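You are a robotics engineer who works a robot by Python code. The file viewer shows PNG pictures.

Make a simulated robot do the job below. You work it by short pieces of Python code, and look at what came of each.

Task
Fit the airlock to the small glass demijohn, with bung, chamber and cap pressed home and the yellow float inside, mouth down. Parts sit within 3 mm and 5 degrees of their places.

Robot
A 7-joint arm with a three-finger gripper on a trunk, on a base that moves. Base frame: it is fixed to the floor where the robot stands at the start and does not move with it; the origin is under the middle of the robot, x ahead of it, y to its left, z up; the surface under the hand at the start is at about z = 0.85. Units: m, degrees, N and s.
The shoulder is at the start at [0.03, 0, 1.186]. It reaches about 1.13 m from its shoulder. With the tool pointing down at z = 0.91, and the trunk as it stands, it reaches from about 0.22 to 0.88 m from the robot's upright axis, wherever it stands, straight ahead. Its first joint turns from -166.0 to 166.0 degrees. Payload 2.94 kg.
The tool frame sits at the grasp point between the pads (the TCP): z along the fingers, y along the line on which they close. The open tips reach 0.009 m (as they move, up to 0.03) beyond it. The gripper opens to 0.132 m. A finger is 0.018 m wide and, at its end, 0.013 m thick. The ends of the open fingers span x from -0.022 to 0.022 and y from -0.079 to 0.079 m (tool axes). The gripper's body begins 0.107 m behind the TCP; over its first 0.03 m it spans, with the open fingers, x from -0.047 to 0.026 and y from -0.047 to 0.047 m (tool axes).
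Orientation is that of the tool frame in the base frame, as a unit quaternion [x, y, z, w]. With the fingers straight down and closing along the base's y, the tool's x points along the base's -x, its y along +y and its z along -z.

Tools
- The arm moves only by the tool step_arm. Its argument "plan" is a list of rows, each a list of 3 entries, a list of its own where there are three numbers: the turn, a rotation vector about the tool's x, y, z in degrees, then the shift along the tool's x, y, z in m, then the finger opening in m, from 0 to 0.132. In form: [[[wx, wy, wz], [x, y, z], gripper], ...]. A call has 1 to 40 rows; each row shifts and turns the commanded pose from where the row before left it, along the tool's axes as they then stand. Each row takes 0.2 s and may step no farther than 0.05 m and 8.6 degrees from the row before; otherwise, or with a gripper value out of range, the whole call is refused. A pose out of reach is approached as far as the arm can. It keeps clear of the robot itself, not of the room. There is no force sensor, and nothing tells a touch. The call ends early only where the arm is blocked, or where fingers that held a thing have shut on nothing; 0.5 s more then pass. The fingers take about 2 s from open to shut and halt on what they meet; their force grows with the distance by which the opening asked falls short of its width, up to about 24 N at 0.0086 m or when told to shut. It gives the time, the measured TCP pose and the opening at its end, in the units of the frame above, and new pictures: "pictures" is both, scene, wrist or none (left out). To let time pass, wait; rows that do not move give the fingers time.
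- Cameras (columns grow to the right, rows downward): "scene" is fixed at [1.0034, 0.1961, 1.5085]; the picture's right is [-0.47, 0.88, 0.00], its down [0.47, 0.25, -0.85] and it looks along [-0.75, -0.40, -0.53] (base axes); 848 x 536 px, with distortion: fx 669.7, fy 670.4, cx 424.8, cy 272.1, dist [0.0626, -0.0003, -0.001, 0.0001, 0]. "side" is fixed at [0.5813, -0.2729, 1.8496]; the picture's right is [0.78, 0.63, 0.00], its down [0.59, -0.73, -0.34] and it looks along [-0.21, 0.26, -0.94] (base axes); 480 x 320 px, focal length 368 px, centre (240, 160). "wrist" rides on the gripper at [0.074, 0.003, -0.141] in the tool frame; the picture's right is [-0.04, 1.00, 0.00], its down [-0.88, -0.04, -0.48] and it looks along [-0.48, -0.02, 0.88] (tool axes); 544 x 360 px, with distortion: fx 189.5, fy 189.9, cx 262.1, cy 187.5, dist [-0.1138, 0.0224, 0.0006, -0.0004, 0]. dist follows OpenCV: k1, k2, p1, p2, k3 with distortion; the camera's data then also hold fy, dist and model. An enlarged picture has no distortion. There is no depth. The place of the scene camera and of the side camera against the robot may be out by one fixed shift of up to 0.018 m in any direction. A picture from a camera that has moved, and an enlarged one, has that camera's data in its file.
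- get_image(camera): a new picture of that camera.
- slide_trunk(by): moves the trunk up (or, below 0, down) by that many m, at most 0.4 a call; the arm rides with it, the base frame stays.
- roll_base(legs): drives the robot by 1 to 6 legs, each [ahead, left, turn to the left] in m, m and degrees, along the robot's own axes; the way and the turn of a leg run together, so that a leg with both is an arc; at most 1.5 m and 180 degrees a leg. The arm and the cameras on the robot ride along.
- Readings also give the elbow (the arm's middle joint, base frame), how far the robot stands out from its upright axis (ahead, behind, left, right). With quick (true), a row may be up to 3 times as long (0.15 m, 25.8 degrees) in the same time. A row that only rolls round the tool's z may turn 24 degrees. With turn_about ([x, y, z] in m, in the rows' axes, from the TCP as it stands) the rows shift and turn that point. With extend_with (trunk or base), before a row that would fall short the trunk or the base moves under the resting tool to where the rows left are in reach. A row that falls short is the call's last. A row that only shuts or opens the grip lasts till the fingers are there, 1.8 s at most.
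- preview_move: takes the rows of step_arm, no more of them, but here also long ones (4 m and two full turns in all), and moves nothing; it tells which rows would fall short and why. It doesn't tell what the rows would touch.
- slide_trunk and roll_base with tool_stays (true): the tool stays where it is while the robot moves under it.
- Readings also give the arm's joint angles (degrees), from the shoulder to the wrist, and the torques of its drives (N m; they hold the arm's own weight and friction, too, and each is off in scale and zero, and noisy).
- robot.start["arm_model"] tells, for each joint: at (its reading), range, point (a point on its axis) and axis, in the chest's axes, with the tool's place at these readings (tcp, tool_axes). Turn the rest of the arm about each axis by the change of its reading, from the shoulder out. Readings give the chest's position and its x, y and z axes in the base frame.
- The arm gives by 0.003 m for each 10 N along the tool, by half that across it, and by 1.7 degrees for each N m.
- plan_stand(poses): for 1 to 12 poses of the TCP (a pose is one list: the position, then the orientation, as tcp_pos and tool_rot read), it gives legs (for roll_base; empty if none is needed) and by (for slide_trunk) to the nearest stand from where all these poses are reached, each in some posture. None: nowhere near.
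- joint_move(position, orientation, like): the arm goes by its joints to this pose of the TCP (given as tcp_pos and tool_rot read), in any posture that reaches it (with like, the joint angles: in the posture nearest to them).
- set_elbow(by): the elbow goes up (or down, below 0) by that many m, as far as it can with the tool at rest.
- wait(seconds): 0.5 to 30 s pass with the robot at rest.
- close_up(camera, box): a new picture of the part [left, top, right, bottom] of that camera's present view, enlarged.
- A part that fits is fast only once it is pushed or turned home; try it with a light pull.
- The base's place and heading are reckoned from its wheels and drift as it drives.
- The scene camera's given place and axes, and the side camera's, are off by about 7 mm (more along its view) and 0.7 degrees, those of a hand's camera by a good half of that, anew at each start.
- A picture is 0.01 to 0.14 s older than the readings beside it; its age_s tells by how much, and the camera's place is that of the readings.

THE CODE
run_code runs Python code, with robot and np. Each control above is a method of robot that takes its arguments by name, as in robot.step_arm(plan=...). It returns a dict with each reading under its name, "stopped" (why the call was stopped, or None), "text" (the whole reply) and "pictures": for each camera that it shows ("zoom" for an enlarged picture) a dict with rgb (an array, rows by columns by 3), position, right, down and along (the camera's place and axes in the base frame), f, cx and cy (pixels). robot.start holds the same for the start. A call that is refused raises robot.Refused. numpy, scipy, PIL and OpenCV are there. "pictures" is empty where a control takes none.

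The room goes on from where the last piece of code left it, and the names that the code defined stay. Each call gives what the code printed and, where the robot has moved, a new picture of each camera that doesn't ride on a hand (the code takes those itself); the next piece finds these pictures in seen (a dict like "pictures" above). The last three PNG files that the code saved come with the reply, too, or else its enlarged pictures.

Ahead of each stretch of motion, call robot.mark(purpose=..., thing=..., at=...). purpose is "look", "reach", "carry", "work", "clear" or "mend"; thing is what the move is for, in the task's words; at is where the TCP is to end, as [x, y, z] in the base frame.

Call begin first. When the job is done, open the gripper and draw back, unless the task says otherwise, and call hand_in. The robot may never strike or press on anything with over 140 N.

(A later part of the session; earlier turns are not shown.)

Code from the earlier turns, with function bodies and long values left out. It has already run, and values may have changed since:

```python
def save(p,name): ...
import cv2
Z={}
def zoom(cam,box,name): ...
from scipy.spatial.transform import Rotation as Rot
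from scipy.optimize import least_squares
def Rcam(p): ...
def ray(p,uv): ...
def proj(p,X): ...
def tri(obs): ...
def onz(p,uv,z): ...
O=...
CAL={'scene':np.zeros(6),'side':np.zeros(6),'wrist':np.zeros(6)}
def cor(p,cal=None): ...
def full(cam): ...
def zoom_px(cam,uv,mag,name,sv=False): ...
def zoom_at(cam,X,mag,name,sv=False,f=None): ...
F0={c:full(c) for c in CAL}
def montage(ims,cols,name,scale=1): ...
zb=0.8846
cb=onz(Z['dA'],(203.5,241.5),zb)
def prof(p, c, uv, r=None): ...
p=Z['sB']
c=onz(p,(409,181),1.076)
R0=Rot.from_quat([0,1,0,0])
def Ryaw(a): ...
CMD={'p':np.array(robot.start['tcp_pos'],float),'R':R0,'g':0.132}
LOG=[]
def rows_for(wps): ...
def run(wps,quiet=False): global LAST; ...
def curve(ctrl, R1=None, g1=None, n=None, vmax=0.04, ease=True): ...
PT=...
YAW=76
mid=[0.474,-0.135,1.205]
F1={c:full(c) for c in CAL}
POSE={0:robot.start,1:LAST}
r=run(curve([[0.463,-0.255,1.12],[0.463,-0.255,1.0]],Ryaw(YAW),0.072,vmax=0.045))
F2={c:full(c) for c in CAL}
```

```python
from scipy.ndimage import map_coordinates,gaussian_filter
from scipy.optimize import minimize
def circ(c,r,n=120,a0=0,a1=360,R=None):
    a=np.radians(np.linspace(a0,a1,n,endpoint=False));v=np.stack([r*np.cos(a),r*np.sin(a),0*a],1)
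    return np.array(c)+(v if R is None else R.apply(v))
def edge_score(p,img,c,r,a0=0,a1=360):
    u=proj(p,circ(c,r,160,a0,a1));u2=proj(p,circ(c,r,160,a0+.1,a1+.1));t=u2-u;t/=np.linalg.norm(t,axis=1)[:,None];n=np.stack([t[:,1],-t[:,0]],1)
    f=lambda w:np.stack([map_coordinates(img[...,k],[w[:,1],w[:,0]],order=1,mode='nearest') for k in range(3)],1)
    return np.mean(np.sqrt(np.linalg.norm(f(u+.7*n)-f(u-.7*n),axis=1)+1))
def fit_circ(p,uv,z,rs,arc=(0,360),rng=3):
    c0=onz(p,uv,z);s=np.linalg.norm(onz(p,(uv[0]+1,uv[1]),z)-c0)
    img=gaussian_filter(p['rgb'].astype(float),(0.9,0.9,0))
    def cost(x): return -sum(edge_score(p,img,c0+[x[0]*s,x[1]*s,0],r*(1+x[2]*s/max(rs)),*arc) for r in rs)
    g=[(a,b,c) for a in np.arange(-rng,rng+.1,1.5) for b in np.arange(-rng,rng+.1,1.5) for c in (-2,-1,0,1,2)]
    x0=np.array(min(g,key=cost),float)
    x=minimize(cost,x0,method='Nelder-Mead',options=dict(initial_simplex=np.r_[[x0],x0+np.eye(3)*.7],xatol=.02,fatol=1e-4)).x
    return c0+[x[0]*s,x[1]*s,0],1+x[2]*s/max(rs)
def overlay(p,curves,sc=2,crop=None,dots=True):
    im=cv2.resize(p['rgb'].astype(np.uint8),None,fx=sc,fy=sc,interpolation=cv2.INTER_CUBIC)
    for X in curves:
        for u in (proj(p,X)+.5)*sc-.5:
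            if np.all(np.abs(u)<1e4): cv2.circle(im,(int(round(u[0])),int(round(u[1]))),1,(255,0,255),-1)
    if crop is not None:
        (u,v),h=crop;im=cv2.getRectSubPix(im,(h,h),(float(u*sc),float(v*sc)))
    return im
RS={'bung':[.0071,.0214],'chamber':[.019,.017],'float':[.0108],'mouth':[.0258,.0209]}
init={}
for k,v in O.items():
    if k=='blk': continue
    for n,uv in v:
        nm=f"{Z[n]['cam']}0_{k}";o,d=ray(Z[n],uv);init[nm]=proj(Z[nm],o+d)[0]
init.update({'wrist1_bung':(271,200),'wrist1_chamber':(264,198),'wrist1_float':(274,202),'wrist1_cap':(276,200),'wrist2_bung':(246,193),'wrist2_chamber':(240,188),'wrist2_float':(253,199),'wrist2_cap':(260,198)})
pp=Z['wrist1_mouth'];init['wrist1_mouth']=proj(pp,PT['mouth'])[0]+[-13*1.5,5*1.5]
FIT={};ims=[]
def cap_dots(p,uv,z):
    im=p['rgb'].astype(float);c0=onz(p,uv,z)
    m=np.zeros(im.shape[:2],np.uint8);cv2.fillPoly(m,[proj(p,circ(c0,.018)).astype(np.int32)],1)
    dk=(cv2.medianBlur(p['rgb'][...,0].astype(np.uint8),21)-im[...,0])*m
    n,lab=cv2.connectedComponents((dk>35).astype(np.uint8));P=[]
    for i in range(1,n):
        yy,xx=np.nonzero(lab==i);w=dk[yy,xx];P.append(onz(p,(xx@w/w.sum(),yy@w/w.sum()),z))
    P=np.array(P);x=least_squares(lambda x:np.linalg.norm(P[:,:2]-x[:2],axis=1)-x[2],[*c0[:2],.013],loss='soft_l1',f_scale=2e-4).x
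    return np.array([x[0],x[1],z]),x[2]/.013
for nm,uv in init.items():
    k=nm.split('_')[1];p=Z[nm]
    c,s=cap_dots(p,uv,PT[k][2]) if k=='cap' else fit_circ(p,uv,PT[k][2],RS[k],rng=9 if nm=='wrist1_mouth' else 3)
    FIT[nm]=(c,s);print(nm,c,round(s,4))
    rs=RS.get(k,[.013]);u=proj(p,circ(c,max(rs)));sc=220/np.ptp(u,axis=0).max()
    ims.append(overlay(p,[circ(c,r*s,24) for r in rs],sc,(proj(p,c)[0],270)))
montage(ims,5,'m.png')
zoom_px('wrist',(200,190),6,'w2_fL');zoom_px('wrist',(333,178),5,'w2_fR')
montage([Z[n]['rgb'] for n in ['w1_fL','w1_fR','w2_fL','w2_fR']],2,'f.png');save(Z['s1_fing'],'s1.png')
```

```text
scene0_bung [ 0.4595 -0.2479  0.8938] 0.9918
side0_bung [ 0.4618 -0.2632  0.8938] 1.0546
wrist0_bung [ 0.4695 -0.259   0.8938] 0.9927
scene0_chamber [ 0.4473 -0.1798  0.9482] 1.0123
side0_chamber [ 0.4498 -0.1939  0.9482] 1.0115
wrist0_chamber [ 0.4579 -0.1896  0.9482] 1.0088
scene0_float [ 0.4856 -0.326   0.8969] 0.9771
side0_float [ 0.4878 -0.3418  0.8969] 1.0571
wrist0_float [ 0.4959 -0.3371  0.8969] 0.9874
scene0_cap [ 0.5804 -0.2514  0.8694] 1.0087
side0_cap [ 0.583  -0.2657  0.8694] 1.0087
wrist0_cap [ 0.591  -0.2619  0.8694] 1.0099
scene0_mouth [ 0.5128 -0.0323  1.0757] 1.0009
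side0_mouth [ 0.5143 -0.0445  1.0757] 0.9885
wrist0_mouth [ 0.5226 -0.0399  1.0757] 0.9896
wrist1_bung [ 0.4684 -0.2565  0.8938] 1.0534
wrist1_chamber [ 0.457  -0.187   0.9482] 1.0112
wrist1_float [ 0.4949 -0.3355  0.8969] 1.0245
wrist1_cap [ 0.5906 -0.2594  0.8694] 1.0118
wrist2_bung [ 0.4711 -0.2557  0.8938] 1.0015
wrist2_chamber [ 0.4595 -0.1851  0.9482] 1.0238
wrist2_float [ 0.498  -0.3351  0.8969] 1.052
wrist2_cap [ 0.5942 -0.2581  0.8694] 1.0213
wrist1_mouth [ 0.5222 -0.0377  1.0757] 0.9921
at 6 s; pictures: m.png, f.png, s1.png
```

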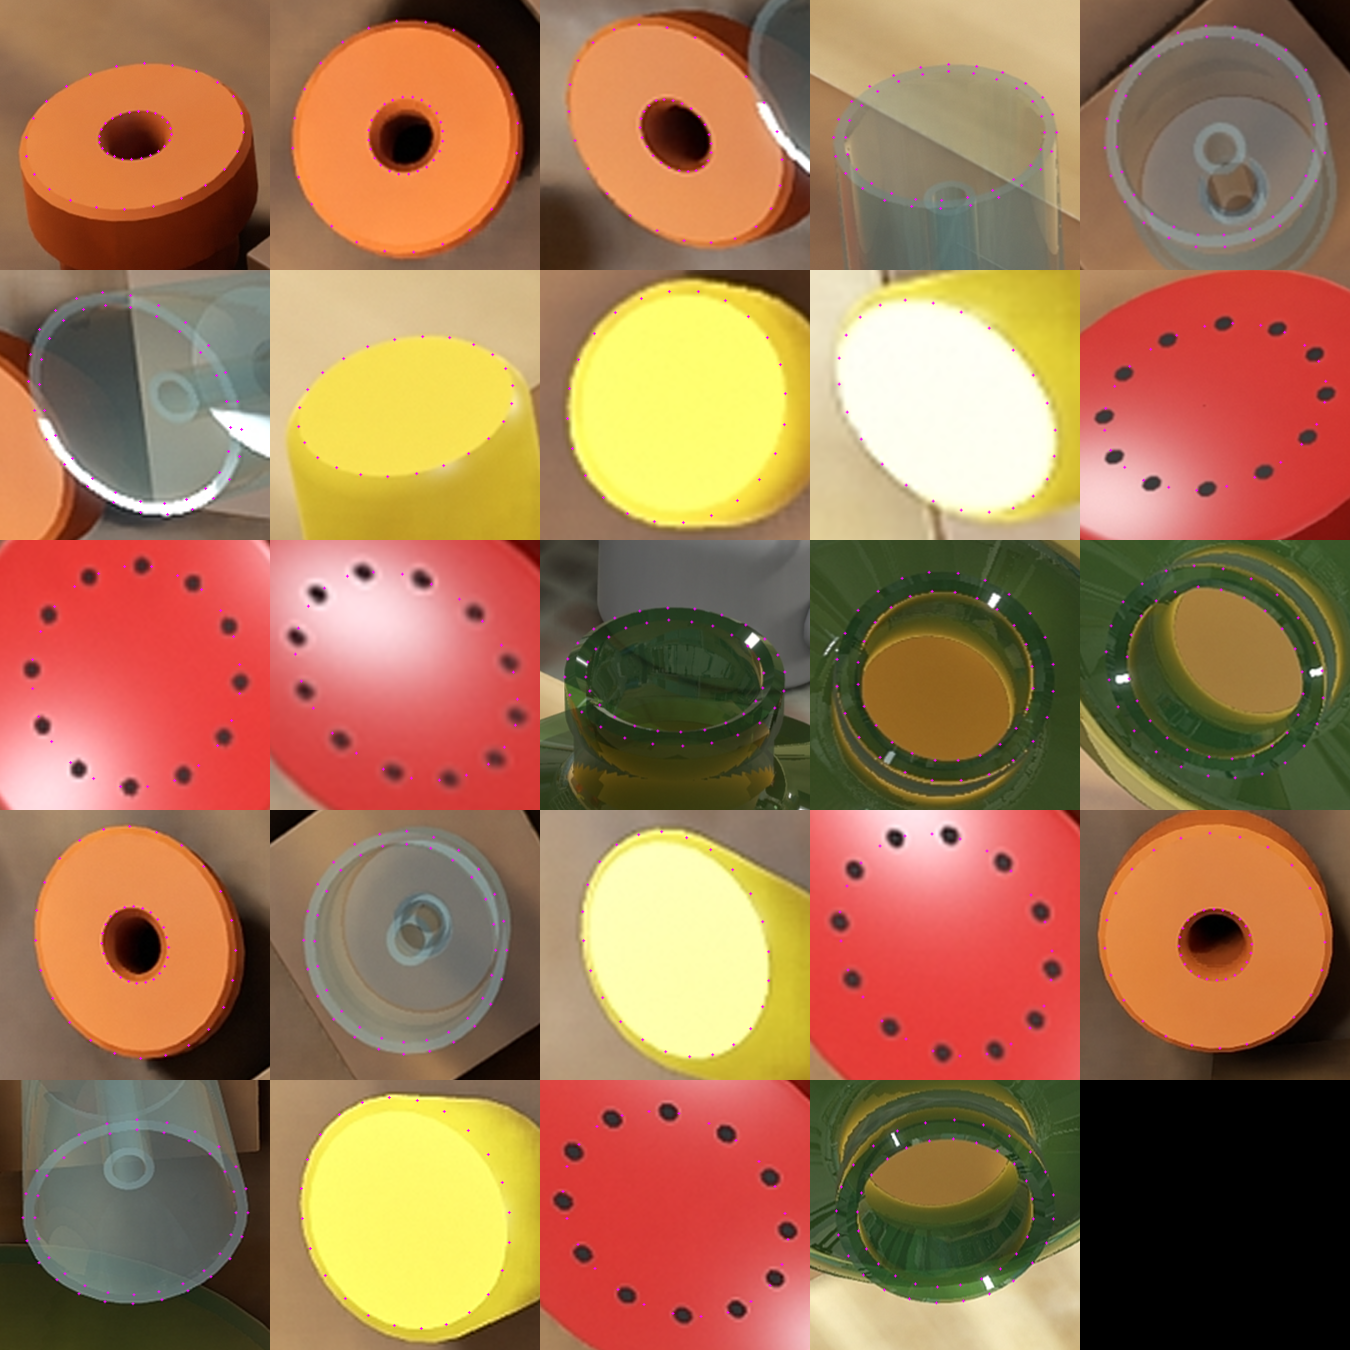

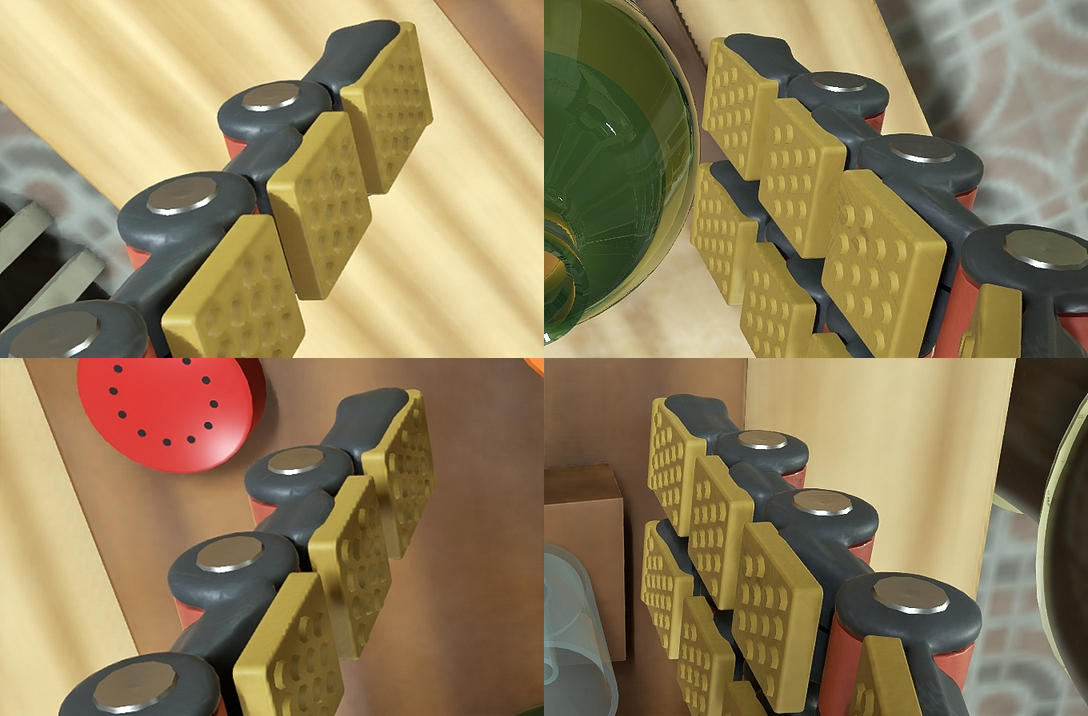

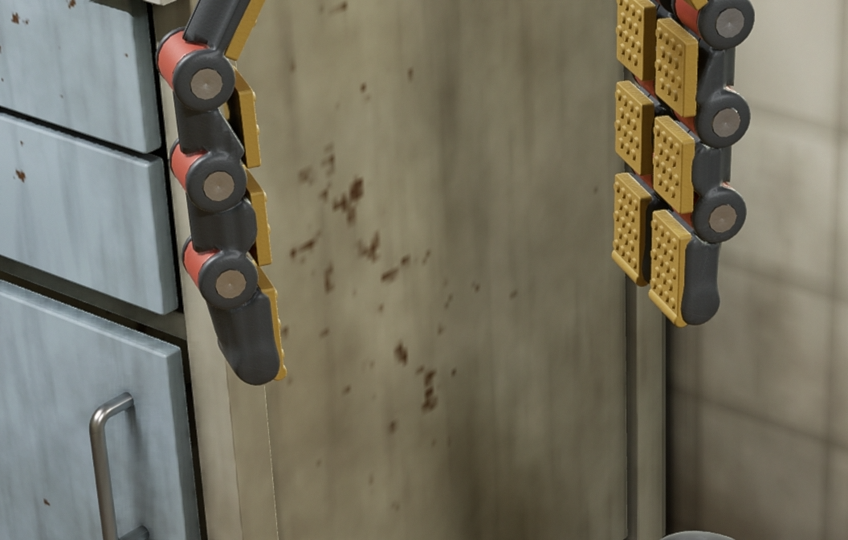

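```python
for nm,uv in init.items():
    k=nm.split('_')[1];p=Z[nm]
    if k=='bung': FIT[nm]=fit_circ(p,uv,PT[k][2],[.0071],rng=1.5);print(nm,FIT[nm])
    if k=='float':
        q=dict(p);q['rgb']=np.repeat(p['rgb'][...,2:3],3,2) if p['cam']!='scene' else p['rgb'];FIT[nm]=fit_circ(q,uv,PT[k][2],[.0106],rng=1.5);print(nm,FIT[nm])
# tool pose from the wrist camera's (more finely given) axes
FW={0:F0['wrist'],1:F1['wrist'],2:F2['wrist']}
Ms=[Rot.from_quat(POSE[i]['tool_rot']).inv()*Rot.from_matrix(Rcam(FW[i])) for i in FW]
MOUNT=Rot.concatenate(Ms).mean();print([np.degrees((m*MOUNT.inv()).magnitude()) for m in Ms])
def toolpose(i): return np.array(POSE[i]['tcp_pos']),Rot.from_matrix(Rcam(FW[i]))*MOUNT.inv()
for i in FW: print(toolpose(i)[1].inv().apply(FW[i]['position']-toolpose(i)[0]))
HUB=[('s0_fing',0,-1,[(85,216),(89.5,121.5),(94,22)]),('s0_fing',0,1,[(685,314),(715,204),(747,87)]),
('s1_fing',1,-1,[(230,284),(218.5,186.5),(206,83.5)]),('s1_fing',1,1,[(722.5,217.5),(726,123),(729.5,22.5)]),
('s2_fing',2,-1,[(346,361),(331.5,275),(315.5,186.5)]),('s2_fing',2,1,[(676.5,207),(672,122.5),(667,34)]),
('w1_fL',1,-1,[(271,94.5),(181,192.5)]),('w1_fR',1,1,[(296,81),(378,147),(501,247)]),
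('w2_fL',2,-1,[(296.5,101),(230,193),(128,327)]),('w2_fR',2,1,[(218,81),(278.5,143.5),(367.5,236)])]
TIP=[('s0_fing',0,-1,-.009,(116,325)),('s0_fing',0,-1,.009,(144,299)),('s0_fing',0,1,-.022,(612,419)),
('s1_fing',1,1,.022,(612,258)),('s1_fing',1,1,.004,(641,286)),('s1_fing',1,1,-.004,(650,293)),('s1_fing',1,1,-.022,(680,327)),
('s2_fing',2,1,.022,(534,248)),('s2_fing',2,1,.004,(582,277)),('s2_fing',2,1,-.004,(601,289)),('s2_fing',2,1,-.022,(649,318))]
keys=list(PT)
def unpack(x):
    cal={'scene':x[0:6],'side':x[6:12],'wrist':x[12:18]};P={k:x[18+3*i:21+3*i] for i,k in enumerate(keys)}
    return cal,P,x[33:37],{0:.009,1:x[37],2:x[38]},x[39:57].reshape(3,6),x[57:62]
def res(x,vb=False):
    cal,P,(h,c,a,b),tip,dp,rad=unpack(x);out=[]
    for nm,(cc,s) in FIT.items():
        k=nm.split('_')[1];p=Z[nm];uv=proj(p,cc)[0];q=cor(p,cal);X=P[k]
        if p['cam']=='wrist':
            i=int(nm[5]);t=toolpose(i)[0];X=t+Rot.from_rotvec(-dp[i,:3]).apply(X-t-dp[i,3:])
        e=proj(q,X)[0]-uv;out+=list(e/(.25 if k=='cap' else .6))
        ang=s/np.linalg.norm(cc-p['position']);es=ang*np.linalg.norm(X-q['position'])-rad[keys.index(k)]
        out.append(es/{'cap':.002,'chamber':.004,'mouth':.006}.get(k,.02))
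        if vb: print(nm,e.round(2),round(es,4))
    def tp(nm,i,v):
        t,R=toolpose(i);X=R.apply(v)
        if Z[nm]['cam']!='wrist': X=Rot.from_rotvec(dp[i,:3]).apply(X)+dp[i,3:]
        return proj(cor(Z[nm],cal),t+X)[0]
    for nm,i,sd,uvs in HUB:
        sx=1 if nm[0]=='w' else -1;g=POSE[i]['finger_gap']
        for j,uv in enumerate(uvs):
            e=tp(nm,i,[sx*(h+(.013 if sd>0 else 0)),sd*(g/2+c),tip[i]-a-j*b])-uv;out+=list(e/1.2)
            if vb: print(nm,sd,j,e.round(2))
    for nm,i,sd,xx,uv in TIP:
        e=tp(nm,i,[xx,sd*POSE[i]['finger_gap']/2,tip[i]])-uv;out+=list(e/2.5)
        if vb: print('tip',nm,e.round(2))
    for cam,sr,st in (('scene',.012,.012),('side',.012,.012),('wrist',.007,.004)): out+=list(cal[cam][:3]/sr)+list(cal[cam][3:]/st)
    out+=list(dp[:,:3].ravel()/.001)+list(dp[:,3:].ravel()/.0003)
    return np.array(out)
x0=np.r_[np.zeros(18),np.concatenate([PT[k] for k in keys]),.01,.01,.027,.025,.02,.026,np.zeros(18),np.ones(5)]
S=least_squares(res,x0,x_scale=.001,loss='soft_l1');res(S.x,True)
cal,P,fg,tip,dp,rad=unpack(S.x);sd=np.sqrt(np.diag(np.linalg.inv(S.jac.T@S.jac)))
print(cal,P,fg,tip,dp,rad,sep='\n');print(sd[12:33]*1000,S.cost)
```

```text
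scene0_bung (array([ 0.4595, -0.2479,  0.8938]), np.float64(1.0018152481289129))
side0_bung (array([ 0.4617, -0.2644,  0.8938]), np.float64(0.8689774094859699))
wrist0_bung (array([ 0.4695, -0.259 ,  0.8938]), np.float64(0.9771849247547806))
scene0_float (array([ 0.4856, -0.326 ,  0.8969]), np.float64(0.9954416170015772))
side0_float (array([ 0.4882, -0.341 ,  0.8969]), np.float64(0.9951148980073251))
wrist0_float (array([ 0.4959, -0.3371,  0.8969]), np.float64(1.0015717112181028))
wrist1_bung (array([ 0.4686, -0.2575,  0.8938]), np.float64(0.9173348912770172))
wrist1_float (array([ 0.4951, -0.3349,  0.8969]), np.float64(0.9991681776897492))
wrist2_bung (array([ 0.4711, -0.2556,  0.8938]), np.float64(1.0217007960568778))
wrist2_float (array([ 0.498 , -0.3348,  0.8969]), np.float64(1.0426163091613572))
[np.float64(0.13861592097907566), np.float64(0.08788484780036353), np.float64(0.05382434347192437)]
[ 0.0751  0.003  -0.1416]
[ 0.0744  0.0045 -0.1418]
[ 0.0734  0.003  -0.1411]
scene0_bung [-0.74 -0.22] 0.0259
side0_bung [ 1.15 -1.16] -0.1016
wrist0_bung [0.13 0.14] 0.0059
scene0_chamber [0.01 0.38] -0.0017
side0_chamber [-0.21  0.49] 0.0037
wrist0_chamber [0.24 0.01] 0.0015
scene0_float [ 0.52 -0.01] -0.0071
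side0_float [-0.32  0.54] -0.0054
wrist0_float [0.07 0.22] 0.0014
scene0_cap [0.01 0.04] -0.0023
side0_cap [-0.03 -0.02] 0.0009
wrist0_cap [-0.05 -0.  ] 0.0022
scene0_mouth [ 0.05 -0.2 ] -0.0001
side0_mouth [ 0.11 -0.14] -0.0012
wrist0_mouth [ 0.74 -0.28] 0.0012
wrist1_bung [0.14 1.16] -0.0561
wrist1_chamber [-1.52 -0.36] 0.0003
wrist1_float [-0.85  0.3 ] -0.0041
wrist1_cap [ 0.13 -0.1 ] 0.0012
wrist2_bung [ 0.53 -1.52] 0.0321
wrist2_chamber [1.66 0.96] -0.0041
wrist2_float [ 0.18 -0.01] 0.0213
wrist2_cap [-0.13  0.05] -0.0039
wrist1_mouth [-1.68 -0.18] 0.0001
s0_fing -1 0 [-1.78  3.16]
s0_fing -1 1 [-0.25  1.19]
s0_fing -1 2 [ 1.6  -1.06]
s0_fing 1 0 [ 6.22 -0.12]
s0_fing 1 1 [ 2.29 -0.22]
s0_fing 1 2 [-1.97 -0.42]
s1_fing -1 0 [-2.65  0.43]
s1_fing -1 1 [-0.5  -0.45]
s1_fing -1 2 [ 2.24 -0.14]
s1_fing 1 0 [1.92 1.19]
s1_fing 1 1 [-0.34  0.12]
s1_fing 1 2 [-2.55  1.04]
s2_fing -1 0 [-1.01 -0.14]
s2_fing -1 1 [ 0.63 -1.13]
s2_fing -1 2 [ 3.33 -2.64]
s2_fing 1 0 [ 2.66 -0.8 ]
s2_fing 1 1 [ 0.46 -0.36]
s2_fing 1 2 [-1.46  1.35]
w1_fL -1 0 [-7.01  0.33]
w1_fL -1 1 [-1.36  0.51]
w1_fR 1 0 [-4.19  0.69]
w1_fR 1 1 [-9.78  2.32]
w1_fR 1 2 [-18.97   3.04]
w2_fL -1 0 [-2.17 -1.86]
w2_fL -1 1 [ 2.05 -0.26]
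w2_fL -1 2 [14.79 -0.11]
w2_fR 1 0 [10.25 -2.67]
w2_fR 1 1 [ 7.34 -1.52]
w2_fR 1 2 [ 3.05 -0.39]
tip s0_fing [ 5.48 -0.2 ]
tip s0_fing [-0.58  7.14]
tip s0_fing [-2.33 -1.84]
tip s1_fing [-0.2  0. ]
tip s1_fing [-3.9  -0.87]
tip s1_fing [-1.33  4.54]
tip s1_fing [-4.51 -0.71]
tip s2_fing [0.87 2.14]
tip s2_fing [-2.2  -0.39]
tip s2_fing [-0.88 -0.42]
tip s2_fing [-2.39 -2.03]
{'scene': array([ 0.0023, -0.0166,  0.0093,  0.0005,  0.0058,  0.0089]), 'side': array([0.0017, 0.0007, 0.0006, 0.0105, 0.0041, 0.0069]), 'wrist': array([-0.0013, -0.003 , -0.0035, -0.0008, -0.0003,  0.0033])}
{'bung': array([ 0.4718, -0.2569,  0.8982]), 'chamber': array([ 0.4601, -0.1882,  0.9517]), 'float': array([ 0.4979, -0.3333,  0.9024]), 'cap': array([ 0.5914, -0.2589,  0.8756]), 'mouth': array([ 0.5237, -0.0402,  1.0763])}
[0.0103 0.0128 0.0285 0.0259]
{0: 0.009, 1: np.float64(0.021441280903999417), 2: np.float64(0.026526470321139372)}
[[ 0.0024 -0.0005  0.0003  0.0001  0.0001 -0.0003]
 [-0.0006 -0.0005  0.0001  0.0001 -0.0002  0.0002]
 [ 0.0002  0.0003 -0.     -0.0002  0.0001  0.0001]]
[0.9596 0.9953 0.9866 0.9933 0.9795]
[1.8787 1.3892 1.1178 0.3152 0.5375 0.777  0.5174 0.4859 1.1371 0.4624 0.3823 0.9774 0.4941 0.4489 1.1888 0.5312 0.4238 1.1207 0.4124 0.3222 0.7399] 130.25789508444785
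at 6 s; pictures: none, as the robot has not moved
```

```python
MP=np.array([.0742,.0032,-.1413])
def toolpose_f(f):
    R=Rot.from_matrix(Rcam(f))*MOUNT.inv();return f['position']-R.apply(MP),R
def toolpose(i): return toolpose_f(FW[i])
for i,y in zip(FW,(0,50,YAW)): print(toolpose(i)[0],POSE[i]['tcp_pos'],np.degrees((toolpose(i)[1]*Ryaw(y).inv()).as_rotvec()),POSE[i]['robot x, y, heading'],POSE[i]['chest position'])
for nm in ['side0_bung','wrist1_bung']:
    p=Z[nm];q=dict(p);q['rgb']=np.repeat(np.clip(p['rgb'][...,0:1],190,255),3,2);FIT[nm]=fit_circ(q,init[nm],PT['bung'][2],[.0071],rng=1.5);print(FIT[nm])
def res(x,vb=False):
    cal,P,(h,c,a,b),tip,dp,rad=unpack(x);out=[];tilt=x[62];dy=x[63:69].reshape(3,2)
    for nm,(cc,s) in FIT.items():
        k=nm.split('_')[1];p=Z[nm];uv=proj(p,cc)[0];q=cor(p,cal);X=P[k]
        if p['cam']=='wrist':
            i=int(nm[5]);t=toolpose(i)[0];X=t+Rot.from_rotvec(-dp[i,:3]).apply(X-t-dp[i,3:])
        e=proj(q,X)[0]-uv;out+=list(e/(.25 if k=='cap' else .6))
        ang=s/np.linalg.norm(cc-p['position']);es=ang*np.linalg.norm(X-q['position'])-rad[keys.index(k)]
        out.append(es/{'cap':.002,'chamber':.004,'mouth':.006}.get(k,.02))
        if vb: print(nm,e.round(2),round(es,4))
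    def tp(nm,i,v):
        t,R=toolpose(i);X=R.apply(v)
        if Z[nm]['cam']!='wrist': X=Rot.from_rotvec(dp[i,:3]).apply(X)+dp[i,3:]
        return proj(cor(Z[nm],cal),t+X)[0]
    for nm,i,sd,uvs in HUB:
        sx=1 if nm[0]=='w' else -1;g=POSE[i]['finger_gap']
        for j,uv in enumerate(uvs):
            e=tp(nm,i,[sx*(h+(.013 if sd>0 else 0)),sd*(g/2+c+tilt*j)+dy[i,int(sd>0)],tip[i]-a-j*b])-uv;out+=list(e/1.2)
            if vb: print(nm,sd,j,e.round(2))
    for nm,i,sd,xx,uv in TIP:
        e=tp(nm,i,[xx,sd*POSE[i]['finger_gap']/2+dy[i,int(sd>0)],tip[i]])-uv;out+=list(e/3)
        if vb: print('tip',nm,e.round(2))
    for cam,sr,st in (('scene',.012,.012),('side',.012,.012),('wrist',.007,.004)): out+=list(cal[cam][:3]/sr)+list(cal[cam][3:]/st)
    out+=list(dp[:,:3].ravel()/.001)+list(dp[:,3:].ravel()/.0004)+list(dy.ravel()/.0002)
    return np.array(out)
S=least_squares(res,np.r_[S.x[:62],np.zeros(7)],x_scale=.001,loss='soft_l1');res(S.x,True)
cal,P,fg,tip,dp,rad=unpack(S.x);sd=np.sqrt(np.diag(np.linalg.inv(S.jac.T@S.jac)))
print(cal,P,fg,tip,dp,rad,S.x[62:],sep='\n');print(sd[12:33]*1000,S.cost)
```

```text
[0.4898 0.0899 1.3303] [0.4907, 0.0901, 1.33] [-0.1394  0.096  -0.0852] [0.0013, 0.0002, -0.2] [0.004, 0.0022, 1.1852]
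[ 0.4715 -0.1347  1.2065] [0.4727, -0.1354, 1.206] [-0.1468  0.0261  0.0365] [0.0013, 0.0002, -0.2] [0.0031, 0.0005, 1.1861]
[ 0.4612 -0.2557  1.0016] [0.4608, -0.2564, 1.0018] [-0.052   0.0081 -0.0702] [0.0013, 0.0002, -0.2] [0.0043, -0.0009, 1.1859]
(array([ 0.4617, -0.2634,  0.8938]), np.float64(1.009700184097224))
(array([ 0.4685, -0.2567,  0.8938]), np.float64(1.0184079176042127))
scene0_bung [ 0.07 -0.32] -0.0051
side0_bung [ 0.22 -0.08] 0.0059
wrist0_bung [ 0.65 -0.07] -0.0262
scene0_chamber [-0.02  0.08] -0.0015
side0_chamber [0.08 0.07] 0.0032
wrist0_chamber [ 0.29 -0.13] 0.0006
scene0_float [-0.02  0.06] -0.007
side0_float [-0.51  0.3 ] -0.0057
wrist0_float [0.05 0.03] 0.0007
scene0_cap [0.03 0.02] -0.0018
side0_cap [ 0.01 -0.04] 0.0006
wrist0_cap [-0.12  0.11] 0.0016
scene0_mouth [-0.08 -0.03] 0.0015
side0_mouth [ 0.04 -0.03] -0.0012
wrist0_mouth [ 0.19 -0.4 ] 0.0007
wrist1_bung [-0.17  0.33] 0.0119
wrist1_chamber [-0.53 -0.24] -0.0005
wrist1_float [-0.32 -0.1 ] -0.0046
wrist1_cap [ 0.14 -0.02] 0.0003
wrist2_bung [-0.03 -0.58] 0.0051
wrist2_chamber [0.27 0.21] -0.0012
wrist2_float [0.21 0.49] 0.0263
wrist2_cap [-0.09 -0.05] -0.0009
wrist1_mouth [-0.17  0.12] -0.0009
s0_fing -1 0 [0.43 1.85]
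s0_fing -1 1 [-0.19 -0.09]
s0_fing -1 2 [-0.6 -2.2]
s0_fing 1 0 [ 0.9  -0.71]
s0_fing 1 1 [0.3  0.19]
s0_fing 1 2 [-0.36  0.91]
s1_fing -1 0 [ 0.38 -0.58]
s1_fing -1 1 [-0.2  -0.66]
s1_fing -1 2 [-0.32  0.41]
s1_fing 1 0 [-0.08  0.81]
s1_fing 1 1 [ 0.25 -0.42]
s1_fing 1 2 [0.74 0.4 ]
s2_fing -1 0 [ 0.29 -0.88]
s2_fing -1 1 [-0.22 -0.24]
s2_fing -1 2 [ 0.23 -0.16]
s2_fing 1 0 [-0.03  0.52]
s2_fing 1 1 [-0.09  0.07]
s2_fing 1 2 [0.21 0.94]
w1_fL -1 0 [-0.16 -0.54]
w1_fL -1 1 [ 0.61 -0.11]
w1_fR 1 0 [-1.31 -0.66]
w1_fR 1 1 [-0.27  0.47]
w1_fR 1 2 [0.71 0.7 ]
w2_fL -1 0 [-1.09 -0.07]
w2_fL -1 1 [-1.75  0.97]
w2_fL -1 2 [ 4.26 -0.03]
w2_fR 1 0 [ 0.04 -0.44]
w2_fR 1 1 [0.14 0.01]
w2_fR 1 2 [-0.02 -0.19]
tip s0_fing [ 5.16 -1.26]
tip s0_fing [-1.    6.11]
tip s0_fing [-5.   -1.89]
tip s1_fing [-0.   -0.43]
tip s1_fing [-3.69 -1.25]
tip s1_fing [-1.11  4.18]
tip s1_fing [-4.28 -1.02]
tip s2_fing [0.02 2.66]
tip s2_fing [-3.09  0.2 ]
tip s2_fing [-1.8  0.2]
tip s2_fing [-3.35 -1.34]
{'scene': array([ 0.0004, -0.0151,  0.0086,  0.0002,  0.0048,  0.0075]), 'side': array([ 0.0015, -0.001 ,  0.0002,  0.0118,  0.0034,  0.0066]), 'wrist': array([ 0.0004, -0.0016, -0.003 , -0.0005, -0.0001,  0.0036])}
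{'bung': array([ 0.4712, -0.2562,  0.8967]), 'chamber': array([ 0.4595, -0.1876,  0.9506]), 'float': array([ 0.4974, -0.3332,  0.9006]), 'cap': array([ 0.5911, -0.2585,  0.874 ]), 'mouth': array([ 0.5234, -0.0395,  1.0757])}
[0.0103 0.0122 0.0287 0.0259]
{0: 0.009, 1: np.float64(0.02201683366054453), 2: np.float64(0.02772825979170504)}
[[ 0.0013 -0.0008  0.0001 -0.      0.0003 -0.0003]
 [-0.      0.      0.0003  0.0007 -0.0004 -0.0001]
 [ 0.      0.0001 -0.0002 -0.0006  0.      0.0004]]
[0.9932 0.9976 0.9893 0.9957 0.9806]
[ 0.0007  0.     -0.     -0.0001  0.0001 -0.      0.0001]
[1.7711 1.2121 0.9289 0.2344 0.5044 0.7069 0.6463 0.4565 1.3059 0.599  0.402  1.1196 0.6621 0.5139 1.3669 0.6787 0.4721 1.3072 0.5201 0.4018 0.8124] 30.68941436377792
at 6 s; pictures: none, as the robot has not moved
```

```python
CAL.update({k:v.copy() for k,v in cal.items()});PT={k:v.copy() for k,v in P.items()}
def snap():
    i=max(POSE)+1;POSE[i]=LAST;FW[i]=full('wrist');t,R=toolpose(i);e=(t+np.array(LAST['tcp_pos']))/2
    print('pose',i,'cam-tcp',t,'mean',e,'vs cmd mm',np.round((e-CMD['p'])*1000,1),'rot',np.degrees((R*CMD['R'].inv()).as_rotvec()).round(2))
    return i,e
CMD['p']=np.array([0.4608,-0.2559,1.0018])
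G=np.r_[PT['bung'][:2],0.9143]
robot.mark(purpose='reach',thing='bung',at=G.tolist())
r=run(curve([G+[0,0,.045],G],g1=0.060,vmax=0.025))
i,e=snap()
zoom_at('wrist',PT['bung'],3,f'w{i}',True,f=FW[i]);zoom_at('scene',PT['bung'],6,f's{i}',True)
```

```text
t 8.1 stopped None tcp [0.4703, -0.257, 0.9144] err mm [-0.9 -0.8  0.1] rot err [-0.07  0.09 -0.06] gap 0.0614 
  tq [-0.14, -25.5, -18.67, -8.16, -0.02, -0.04, 0.0]
pose 3 cam-tcp [ 0.4725 -0.2562  0.9136] mean [ 0.4714 -0.2566  0.914 ] vs cmd mm [ 0.2 -0.4 -0.3] rot [-0.18  0.19 -0.11]
at 8 s; pictures: scene, side, w3.png, s3.png
```

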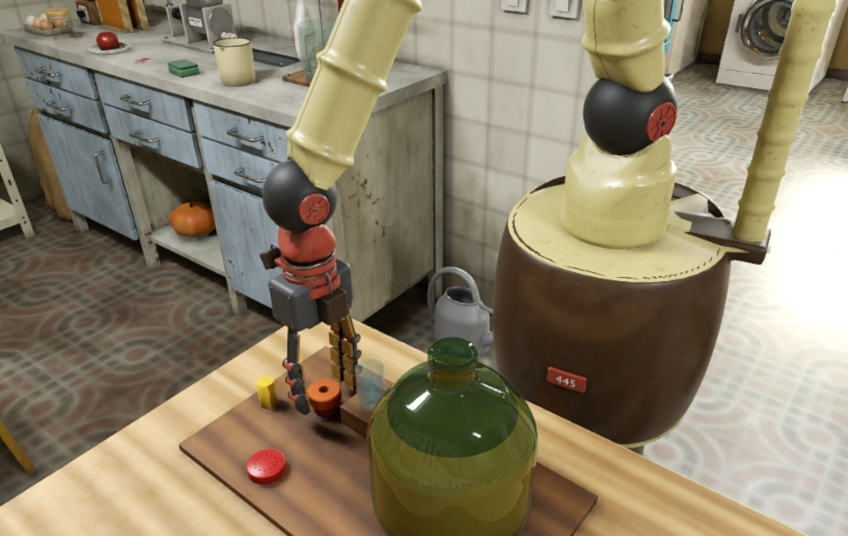

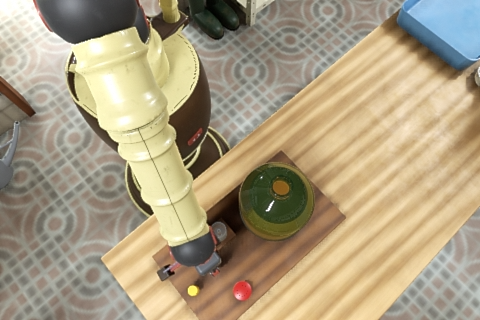

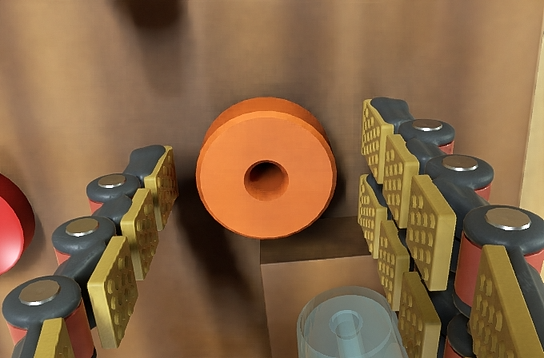

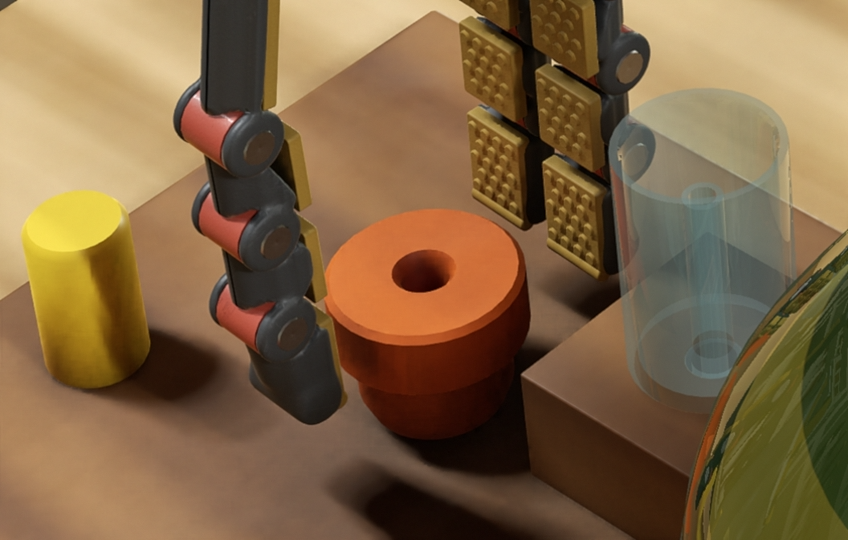

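```python
def in_tool(i,X):
    t,R=toolpose(i);return R.inv().apply(X-t)
def locate(p,uv,z,rs,rng=3,arc=(0,360)):
    q=cor(p);c,s=fit_circ(q,uv,z,rs,arc=arc,rng=rng);return c,s,q['position']+(c-q['position'])/s
c,s,c3=locate(Z['w3'],(266,180),PT['bung'][2],[.00707,.0211]);print(in_tool(3,c),s,in_tool(3,c3))
v=in_tool(3,c)
if np.abs(v[:2]).max()<.002:
    r=run([(CMD['p'],CMD['R'],0.030)])
    i,e=snap()
    zoom_at('wrist',PT['bung'],3,f'w{i}',True,f=FW[i]);zoom_at('scene',PT['bung'],6,f's{i}',True)
```

```text
[ 0.0007 -0.0004  0.0169] 0.985345652815319 [-0.0004 -0.0005  0.0192]
t 9.2 stopped None tcp [0.4716, -0.256, 0.9154] err mm [0.4 0.2 1.1] rot err [0.   0.   0.03] gap 0.0433 
  tq [0.54, -24.93, -18.71, -8.15, 0.0, 0.05, -0.1]
pose 4 cam-tcp [ 0.4704 -0.2568  0.9147] mean [ 0.471  -0.2564  0.9151] vs cmd mm [-0.2 -0.2  0.8] rot [-0.04  0.07  0.01]
at 9 s; pictures: scene, side, w4.png, s4.png
```

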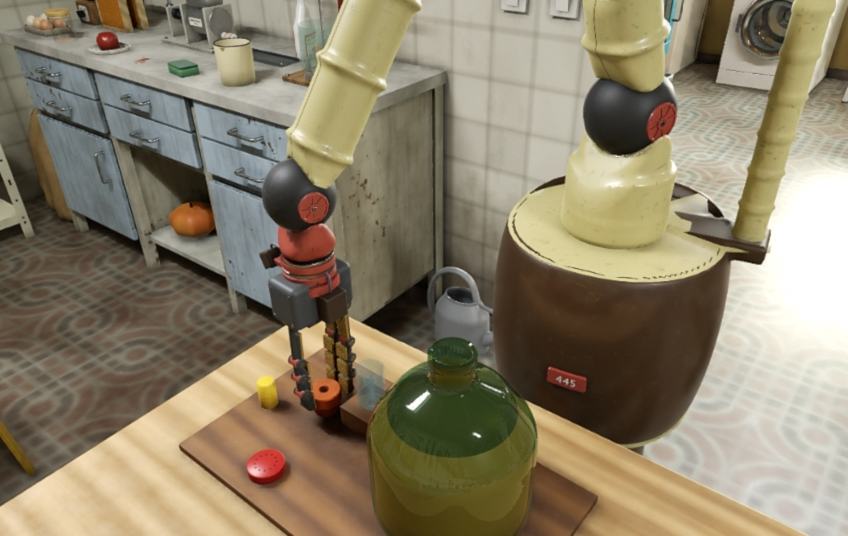

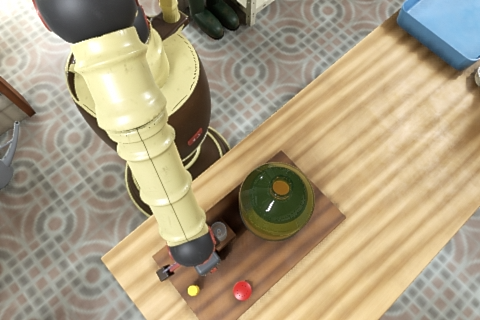

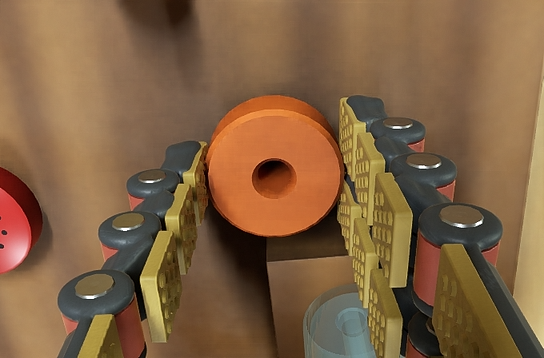

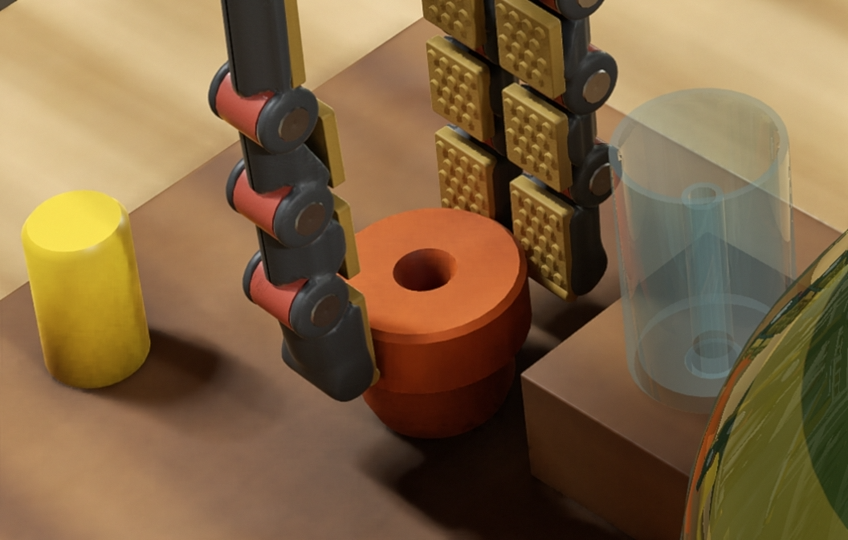

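```python
def clearance(wps,below,rad,top=None):
    M=PT['mouth'];top=top or M[2]
    prof=np.array([(r,z) for z in np.arange(.86,top+1e-4,.002) for r in np.linspace(0,np.interp(z,[.86,1.0,1.03,1.05,1.06,1.2],[.1,.1,.075,.04,.026,.026]),12)])
    P=np.array([CMD['p']]+[w[0] for w in wps]);out=[]
    for q in P:
        d=max(np.linalg.norm(q[:2]-M[:2])-rad,0);out.append(np.min(np.hypot(prof[:,0]-d,prof[:,1]-(q[2]-below))))
    return np.c_[P,out]
M=PT['mouth'];H=np.r_[M[:2],1.142]
w=curve([np.r_[CMD['p'][:2],1.12],[.485,-.20,1.21],np.r_[M[:2],1.21],H],vmax=.042)
print(clearance(w,.056,.025))
robot.mark(purpose='carry',thing='bung',at=[M[0],M[1],1.11])
r=run(w);i,e=snap()
zoom_at('wrist',e-[0,0,.035],4,f'w{i}',True,f=FW[i]);zoom_at('scene',M+[0,0,.025],5,f's{i}',True);zoom_at('side',M+[0,0,.025],6,f'd{i}',True)
```

```text
[[ 0.4712 -0.2562  0.9143  0.0979]
 [ 0.4712 -0.2562  0.9192  0.0979]
 [ 0.4712 -0.256   0.933   0.0977]
 [ 0.4714 -0.2553  0.9544  0.097 ]
 [ 0.4719 -0.2534  0.9822  0.095 ]
 [ 0.4728 -0.2494  1.0149  0.0909]
 [ 0.4747 -0.242   1.0508  0.0832]
 [ 0.4777 -0.2295  1.0879  0.0773]
 [ 0.4823 -0.2102  1.1232  0.0819]
 [ 0.4888 -0.1835  1.153   0.0824]
 [ 0.4966 -0.1511  1.1735  0.0772]
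 [ 0.5048 -0.1168  1.1834  0.0605]
 [ 0.5125 -0.0849  1.1832  0.0532]
 [ 0.5186 -0.0594  1.1743  0.0443]
 [ 0.5222 -0.0443  1.1598  0.0298]
 [ 0.5233 -0.0398  1.1469  0.0169]
 [ 0.5234 -0.0395  1.142   0.012 ]]
t 13.4 stopped None tcp [0.5246, -0.0393, 1.1426] err mm [1.2 0.2 0.6] rot err [0.   0.   0.03] gap 0.0433 
  tq [0.16, -19.41, -18.48, -12.54, -0.05, -0.05, 0.0]
pose 5 cam-tcp [ 0.5244 -0.0396  1.1412] mean [ 0.5245 -0.0395  1.1419] vs cmd mm [ 1.2  0.1 -0.1] rot [-0.09  0.06 -0.03]
at 13 s; pictures: scene, side, w5.png, s5.png, d5.png
```

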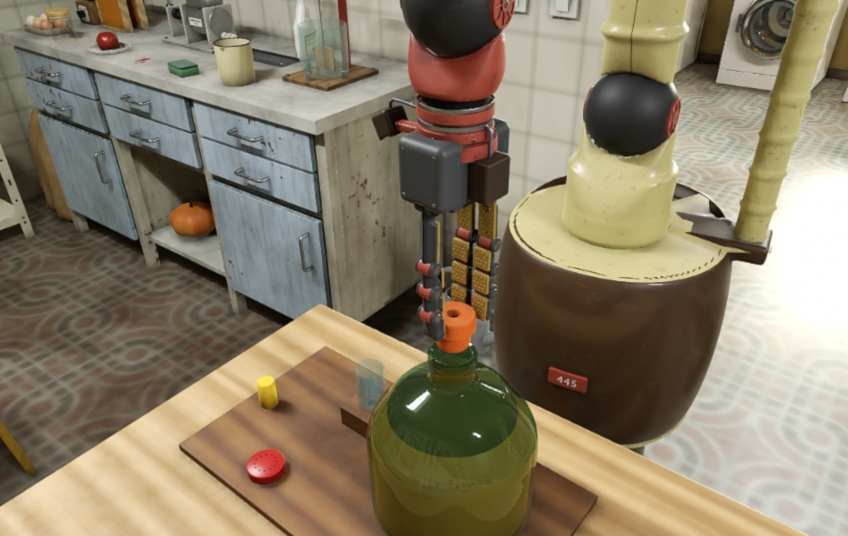

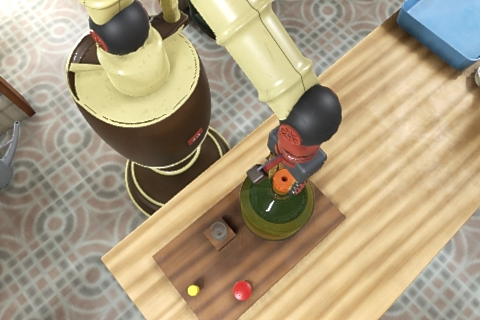

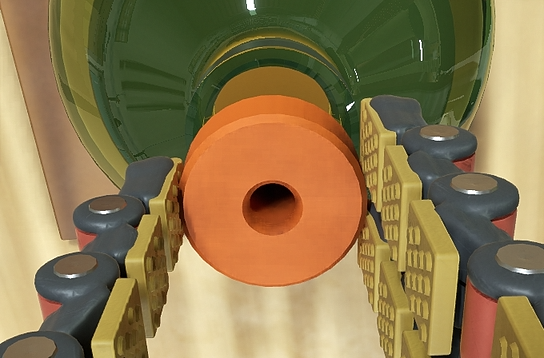

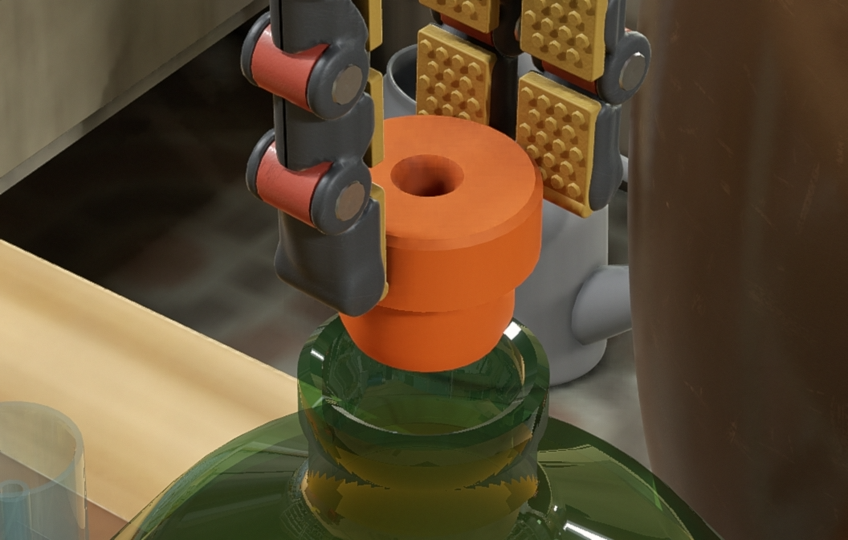

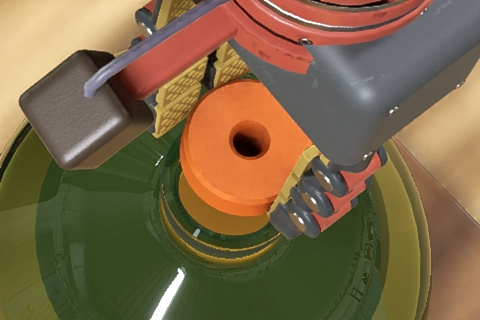

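```python
def hole(p,uv,z,r=.00707,rng=3,clip=None):
    q=cor(p)
    if clip: q['rgb']=np.repeat(np.clip(p['rgb'][...,0:1],clip,255),3,2)
    c,s=fit_circ(q,uv,z,[r],rng=rng);return (q,proj(q,c)[0]),s
a,sa=hole(Z['s5'],(427.5,175.5),1.124);b,sb=hole(Z['d5'],(249.5,141),1.124,clip=200);c,sc=hole(Z['w5'],(273,208.5),1.124)
print(a[1],sa,b[1],sb,c[1],sc)
B,e_=tri([a,b]);print(B,e_,(B-M)*1000,tri([a,b,c]),in_tool(5,B))
q=cor(Z['s5'])
print([prof(q,B,uv) for uv in [(543,185),(540,255),(515,292),(513,315),(340,315)]],prof(q,B,(425,312),.023),prof(q,B,(425,372),.018))
montage([overlay(cor(Z[n]),[circ(M,.0253,40),circ(M,.0205,40),circ(B,.0211,40),circ(B-[0,0,.016],.023,40),circ(B-[0,0,.036],.017,40)],1.5) for n in ['s5','w5']],1,'m.png')
```

```text
[426.6739 175.0048] 0.9968912158816958 [249.1203 139.7435] 1.0091435397399005 [270.0628 209.2008] 0.9339691059977956
[ 0.5237 -0.0389  1.124 ] [0.0, 0.0] [ 0.364   0.5734 48.3258] (array([ 0.5241, -0.0392,  1.1241]), [0.5, 0.5, 0.9]) [-0.0005  0.0008  0.0171]
[(np.float64(0.0225), np.float64(-0.0014)), (np.float64(0.0223), np.float64(-0.0182)), (np.float64(0.0176), np.float64(-0.0276)), (np.float64(0.0173), np.float64(-0.0333)), (np.float64(0.017), np.float64(-0.0339))] (np.float64(0.0001), np.float64(-0.0155)) (np.float64(0.0), np.float64(-0.0341))
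at 13 s; pictures: m.png
```

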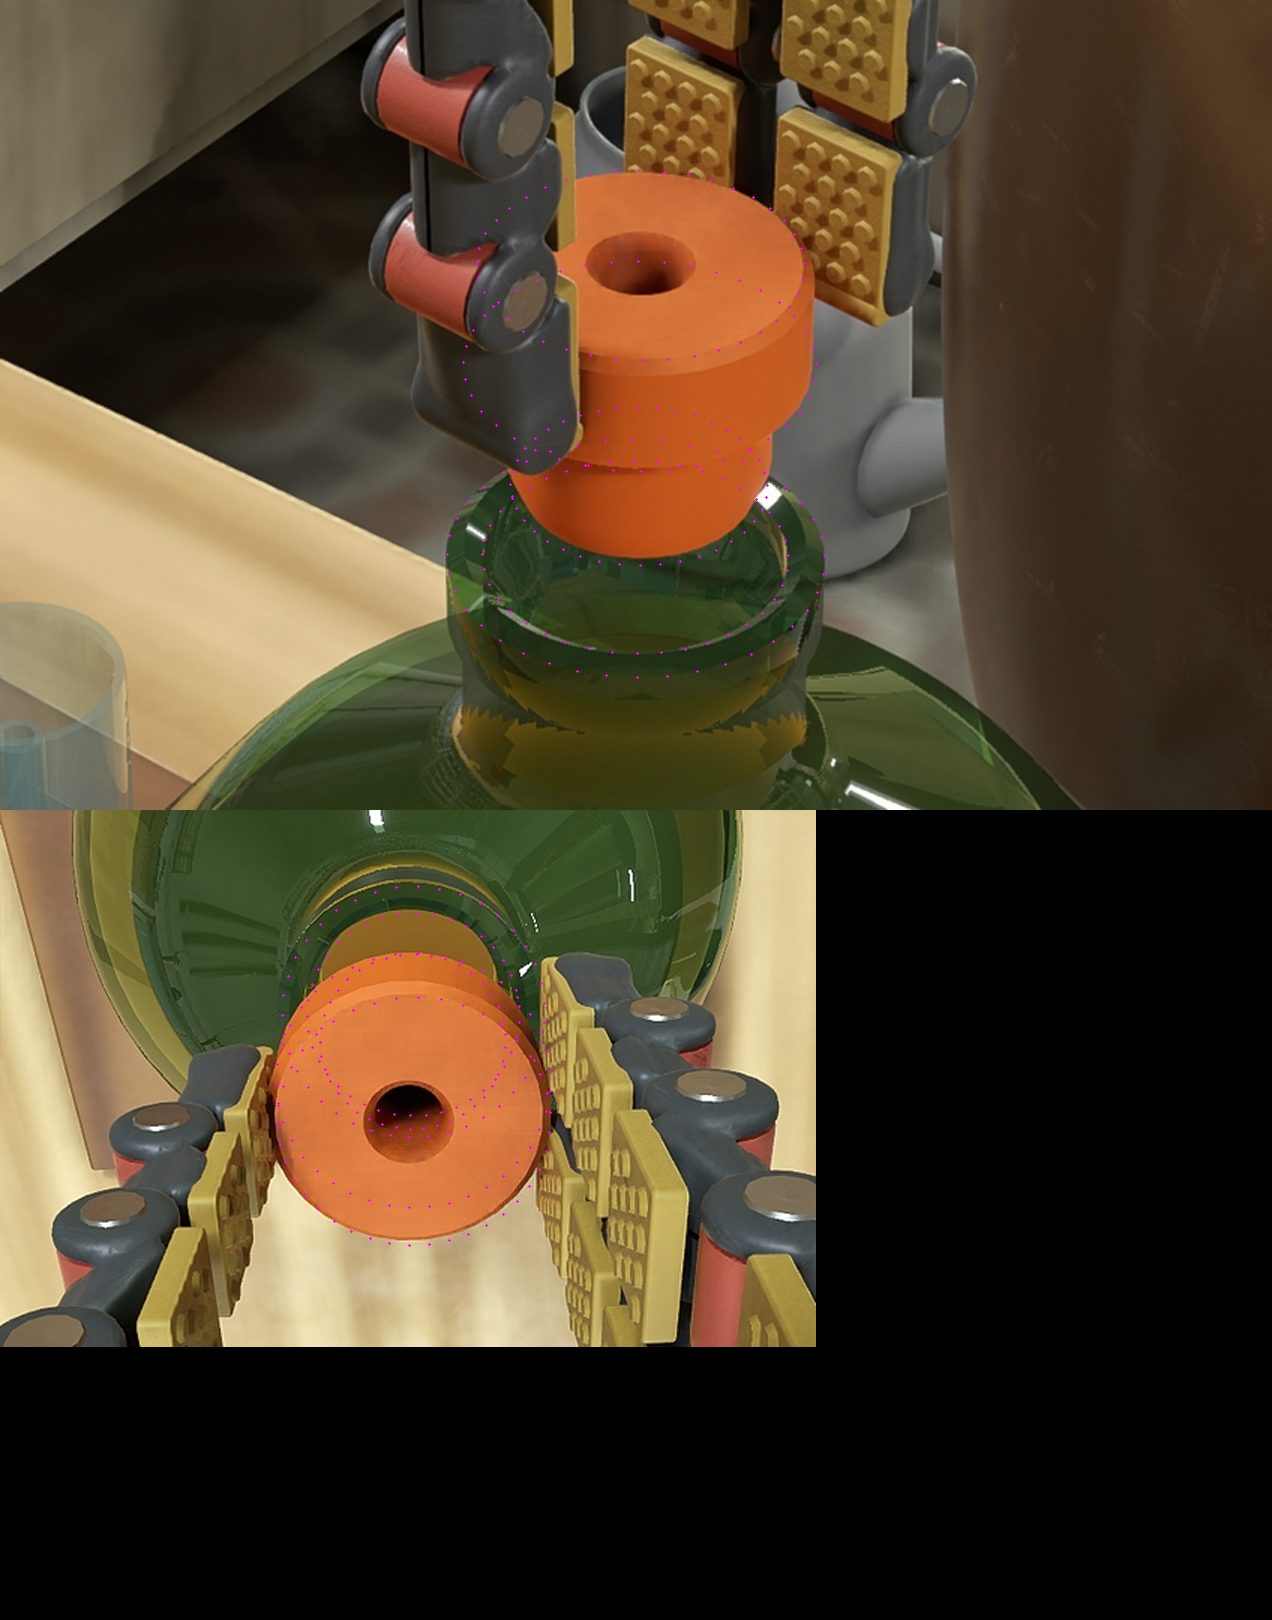

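```python
XY=CMD['p'][:2]-(B-M)[:2]
tq0=np.array(LAST['joint torques'])
robot.mark(purpose='work',thing='bung',at=[XY[0],XY[1],1.1097])
zs=[1.139,1.132,1.124,1.117,1.112,1.108,1.105,1.1035]
r=run([(np.r_[XY,z],CMD['R'],CMD['g']) for z in zs]);i,e=snap()
print(np.array(r['joint torques'])-tq0, r['elbow'])
zoom_at('wrist',e-[0,0,.035],4,f'w{i}',True,f=FW[i]);zoom_at('scene',M+[0,0,.015],6,f's{i}',True);zoom_at('side',M+[0,0,.025],6,f'd{i}',True)
def bung_meas(i,guess):
    a,sa=hole(Z[f's{i}'],proj(cor(Z[f's{i}']),guess)[0],guess[2],rng=12)
    print('on axis (off, dz from rim)',prof(a[0],M,a[1]),a[1],sa)
    return a
a=bung_meas(i,np.r_[M[:2],e[2]-.018])
```

```text
t 15.2 stopped None tcp [0.5244, -0.0392, 1.1098] err mm [1.4 0.9 6.3] rot err [ 0.07 -0.09 -0.13] gap 0.0433 
  tq [1.62, -12.49, -11.83, -7.63, -0.5, -0.52, -0.1]
pose 6 cam-tcp [ 0.5238 -0.04    1.1092] mean [ 0.5241 -0.0396  1.1095] vs cmd mm [1.1 0.5 6. ] rot [-0.12 -0.1  -0.17]
[ 1.46  6.92  6.65  4.91 -0.45 -0.47 -0.1 ] [0.1689, -0.0135, 1.5969]
on axis (off, dz from rim) (np.float64(0.0001), np.float64(0.0162)) [423.4498 264.0283] 0.9994477362816143
at 15 s; pictures: scene, side, w6.png, s6.png, d6.png
```

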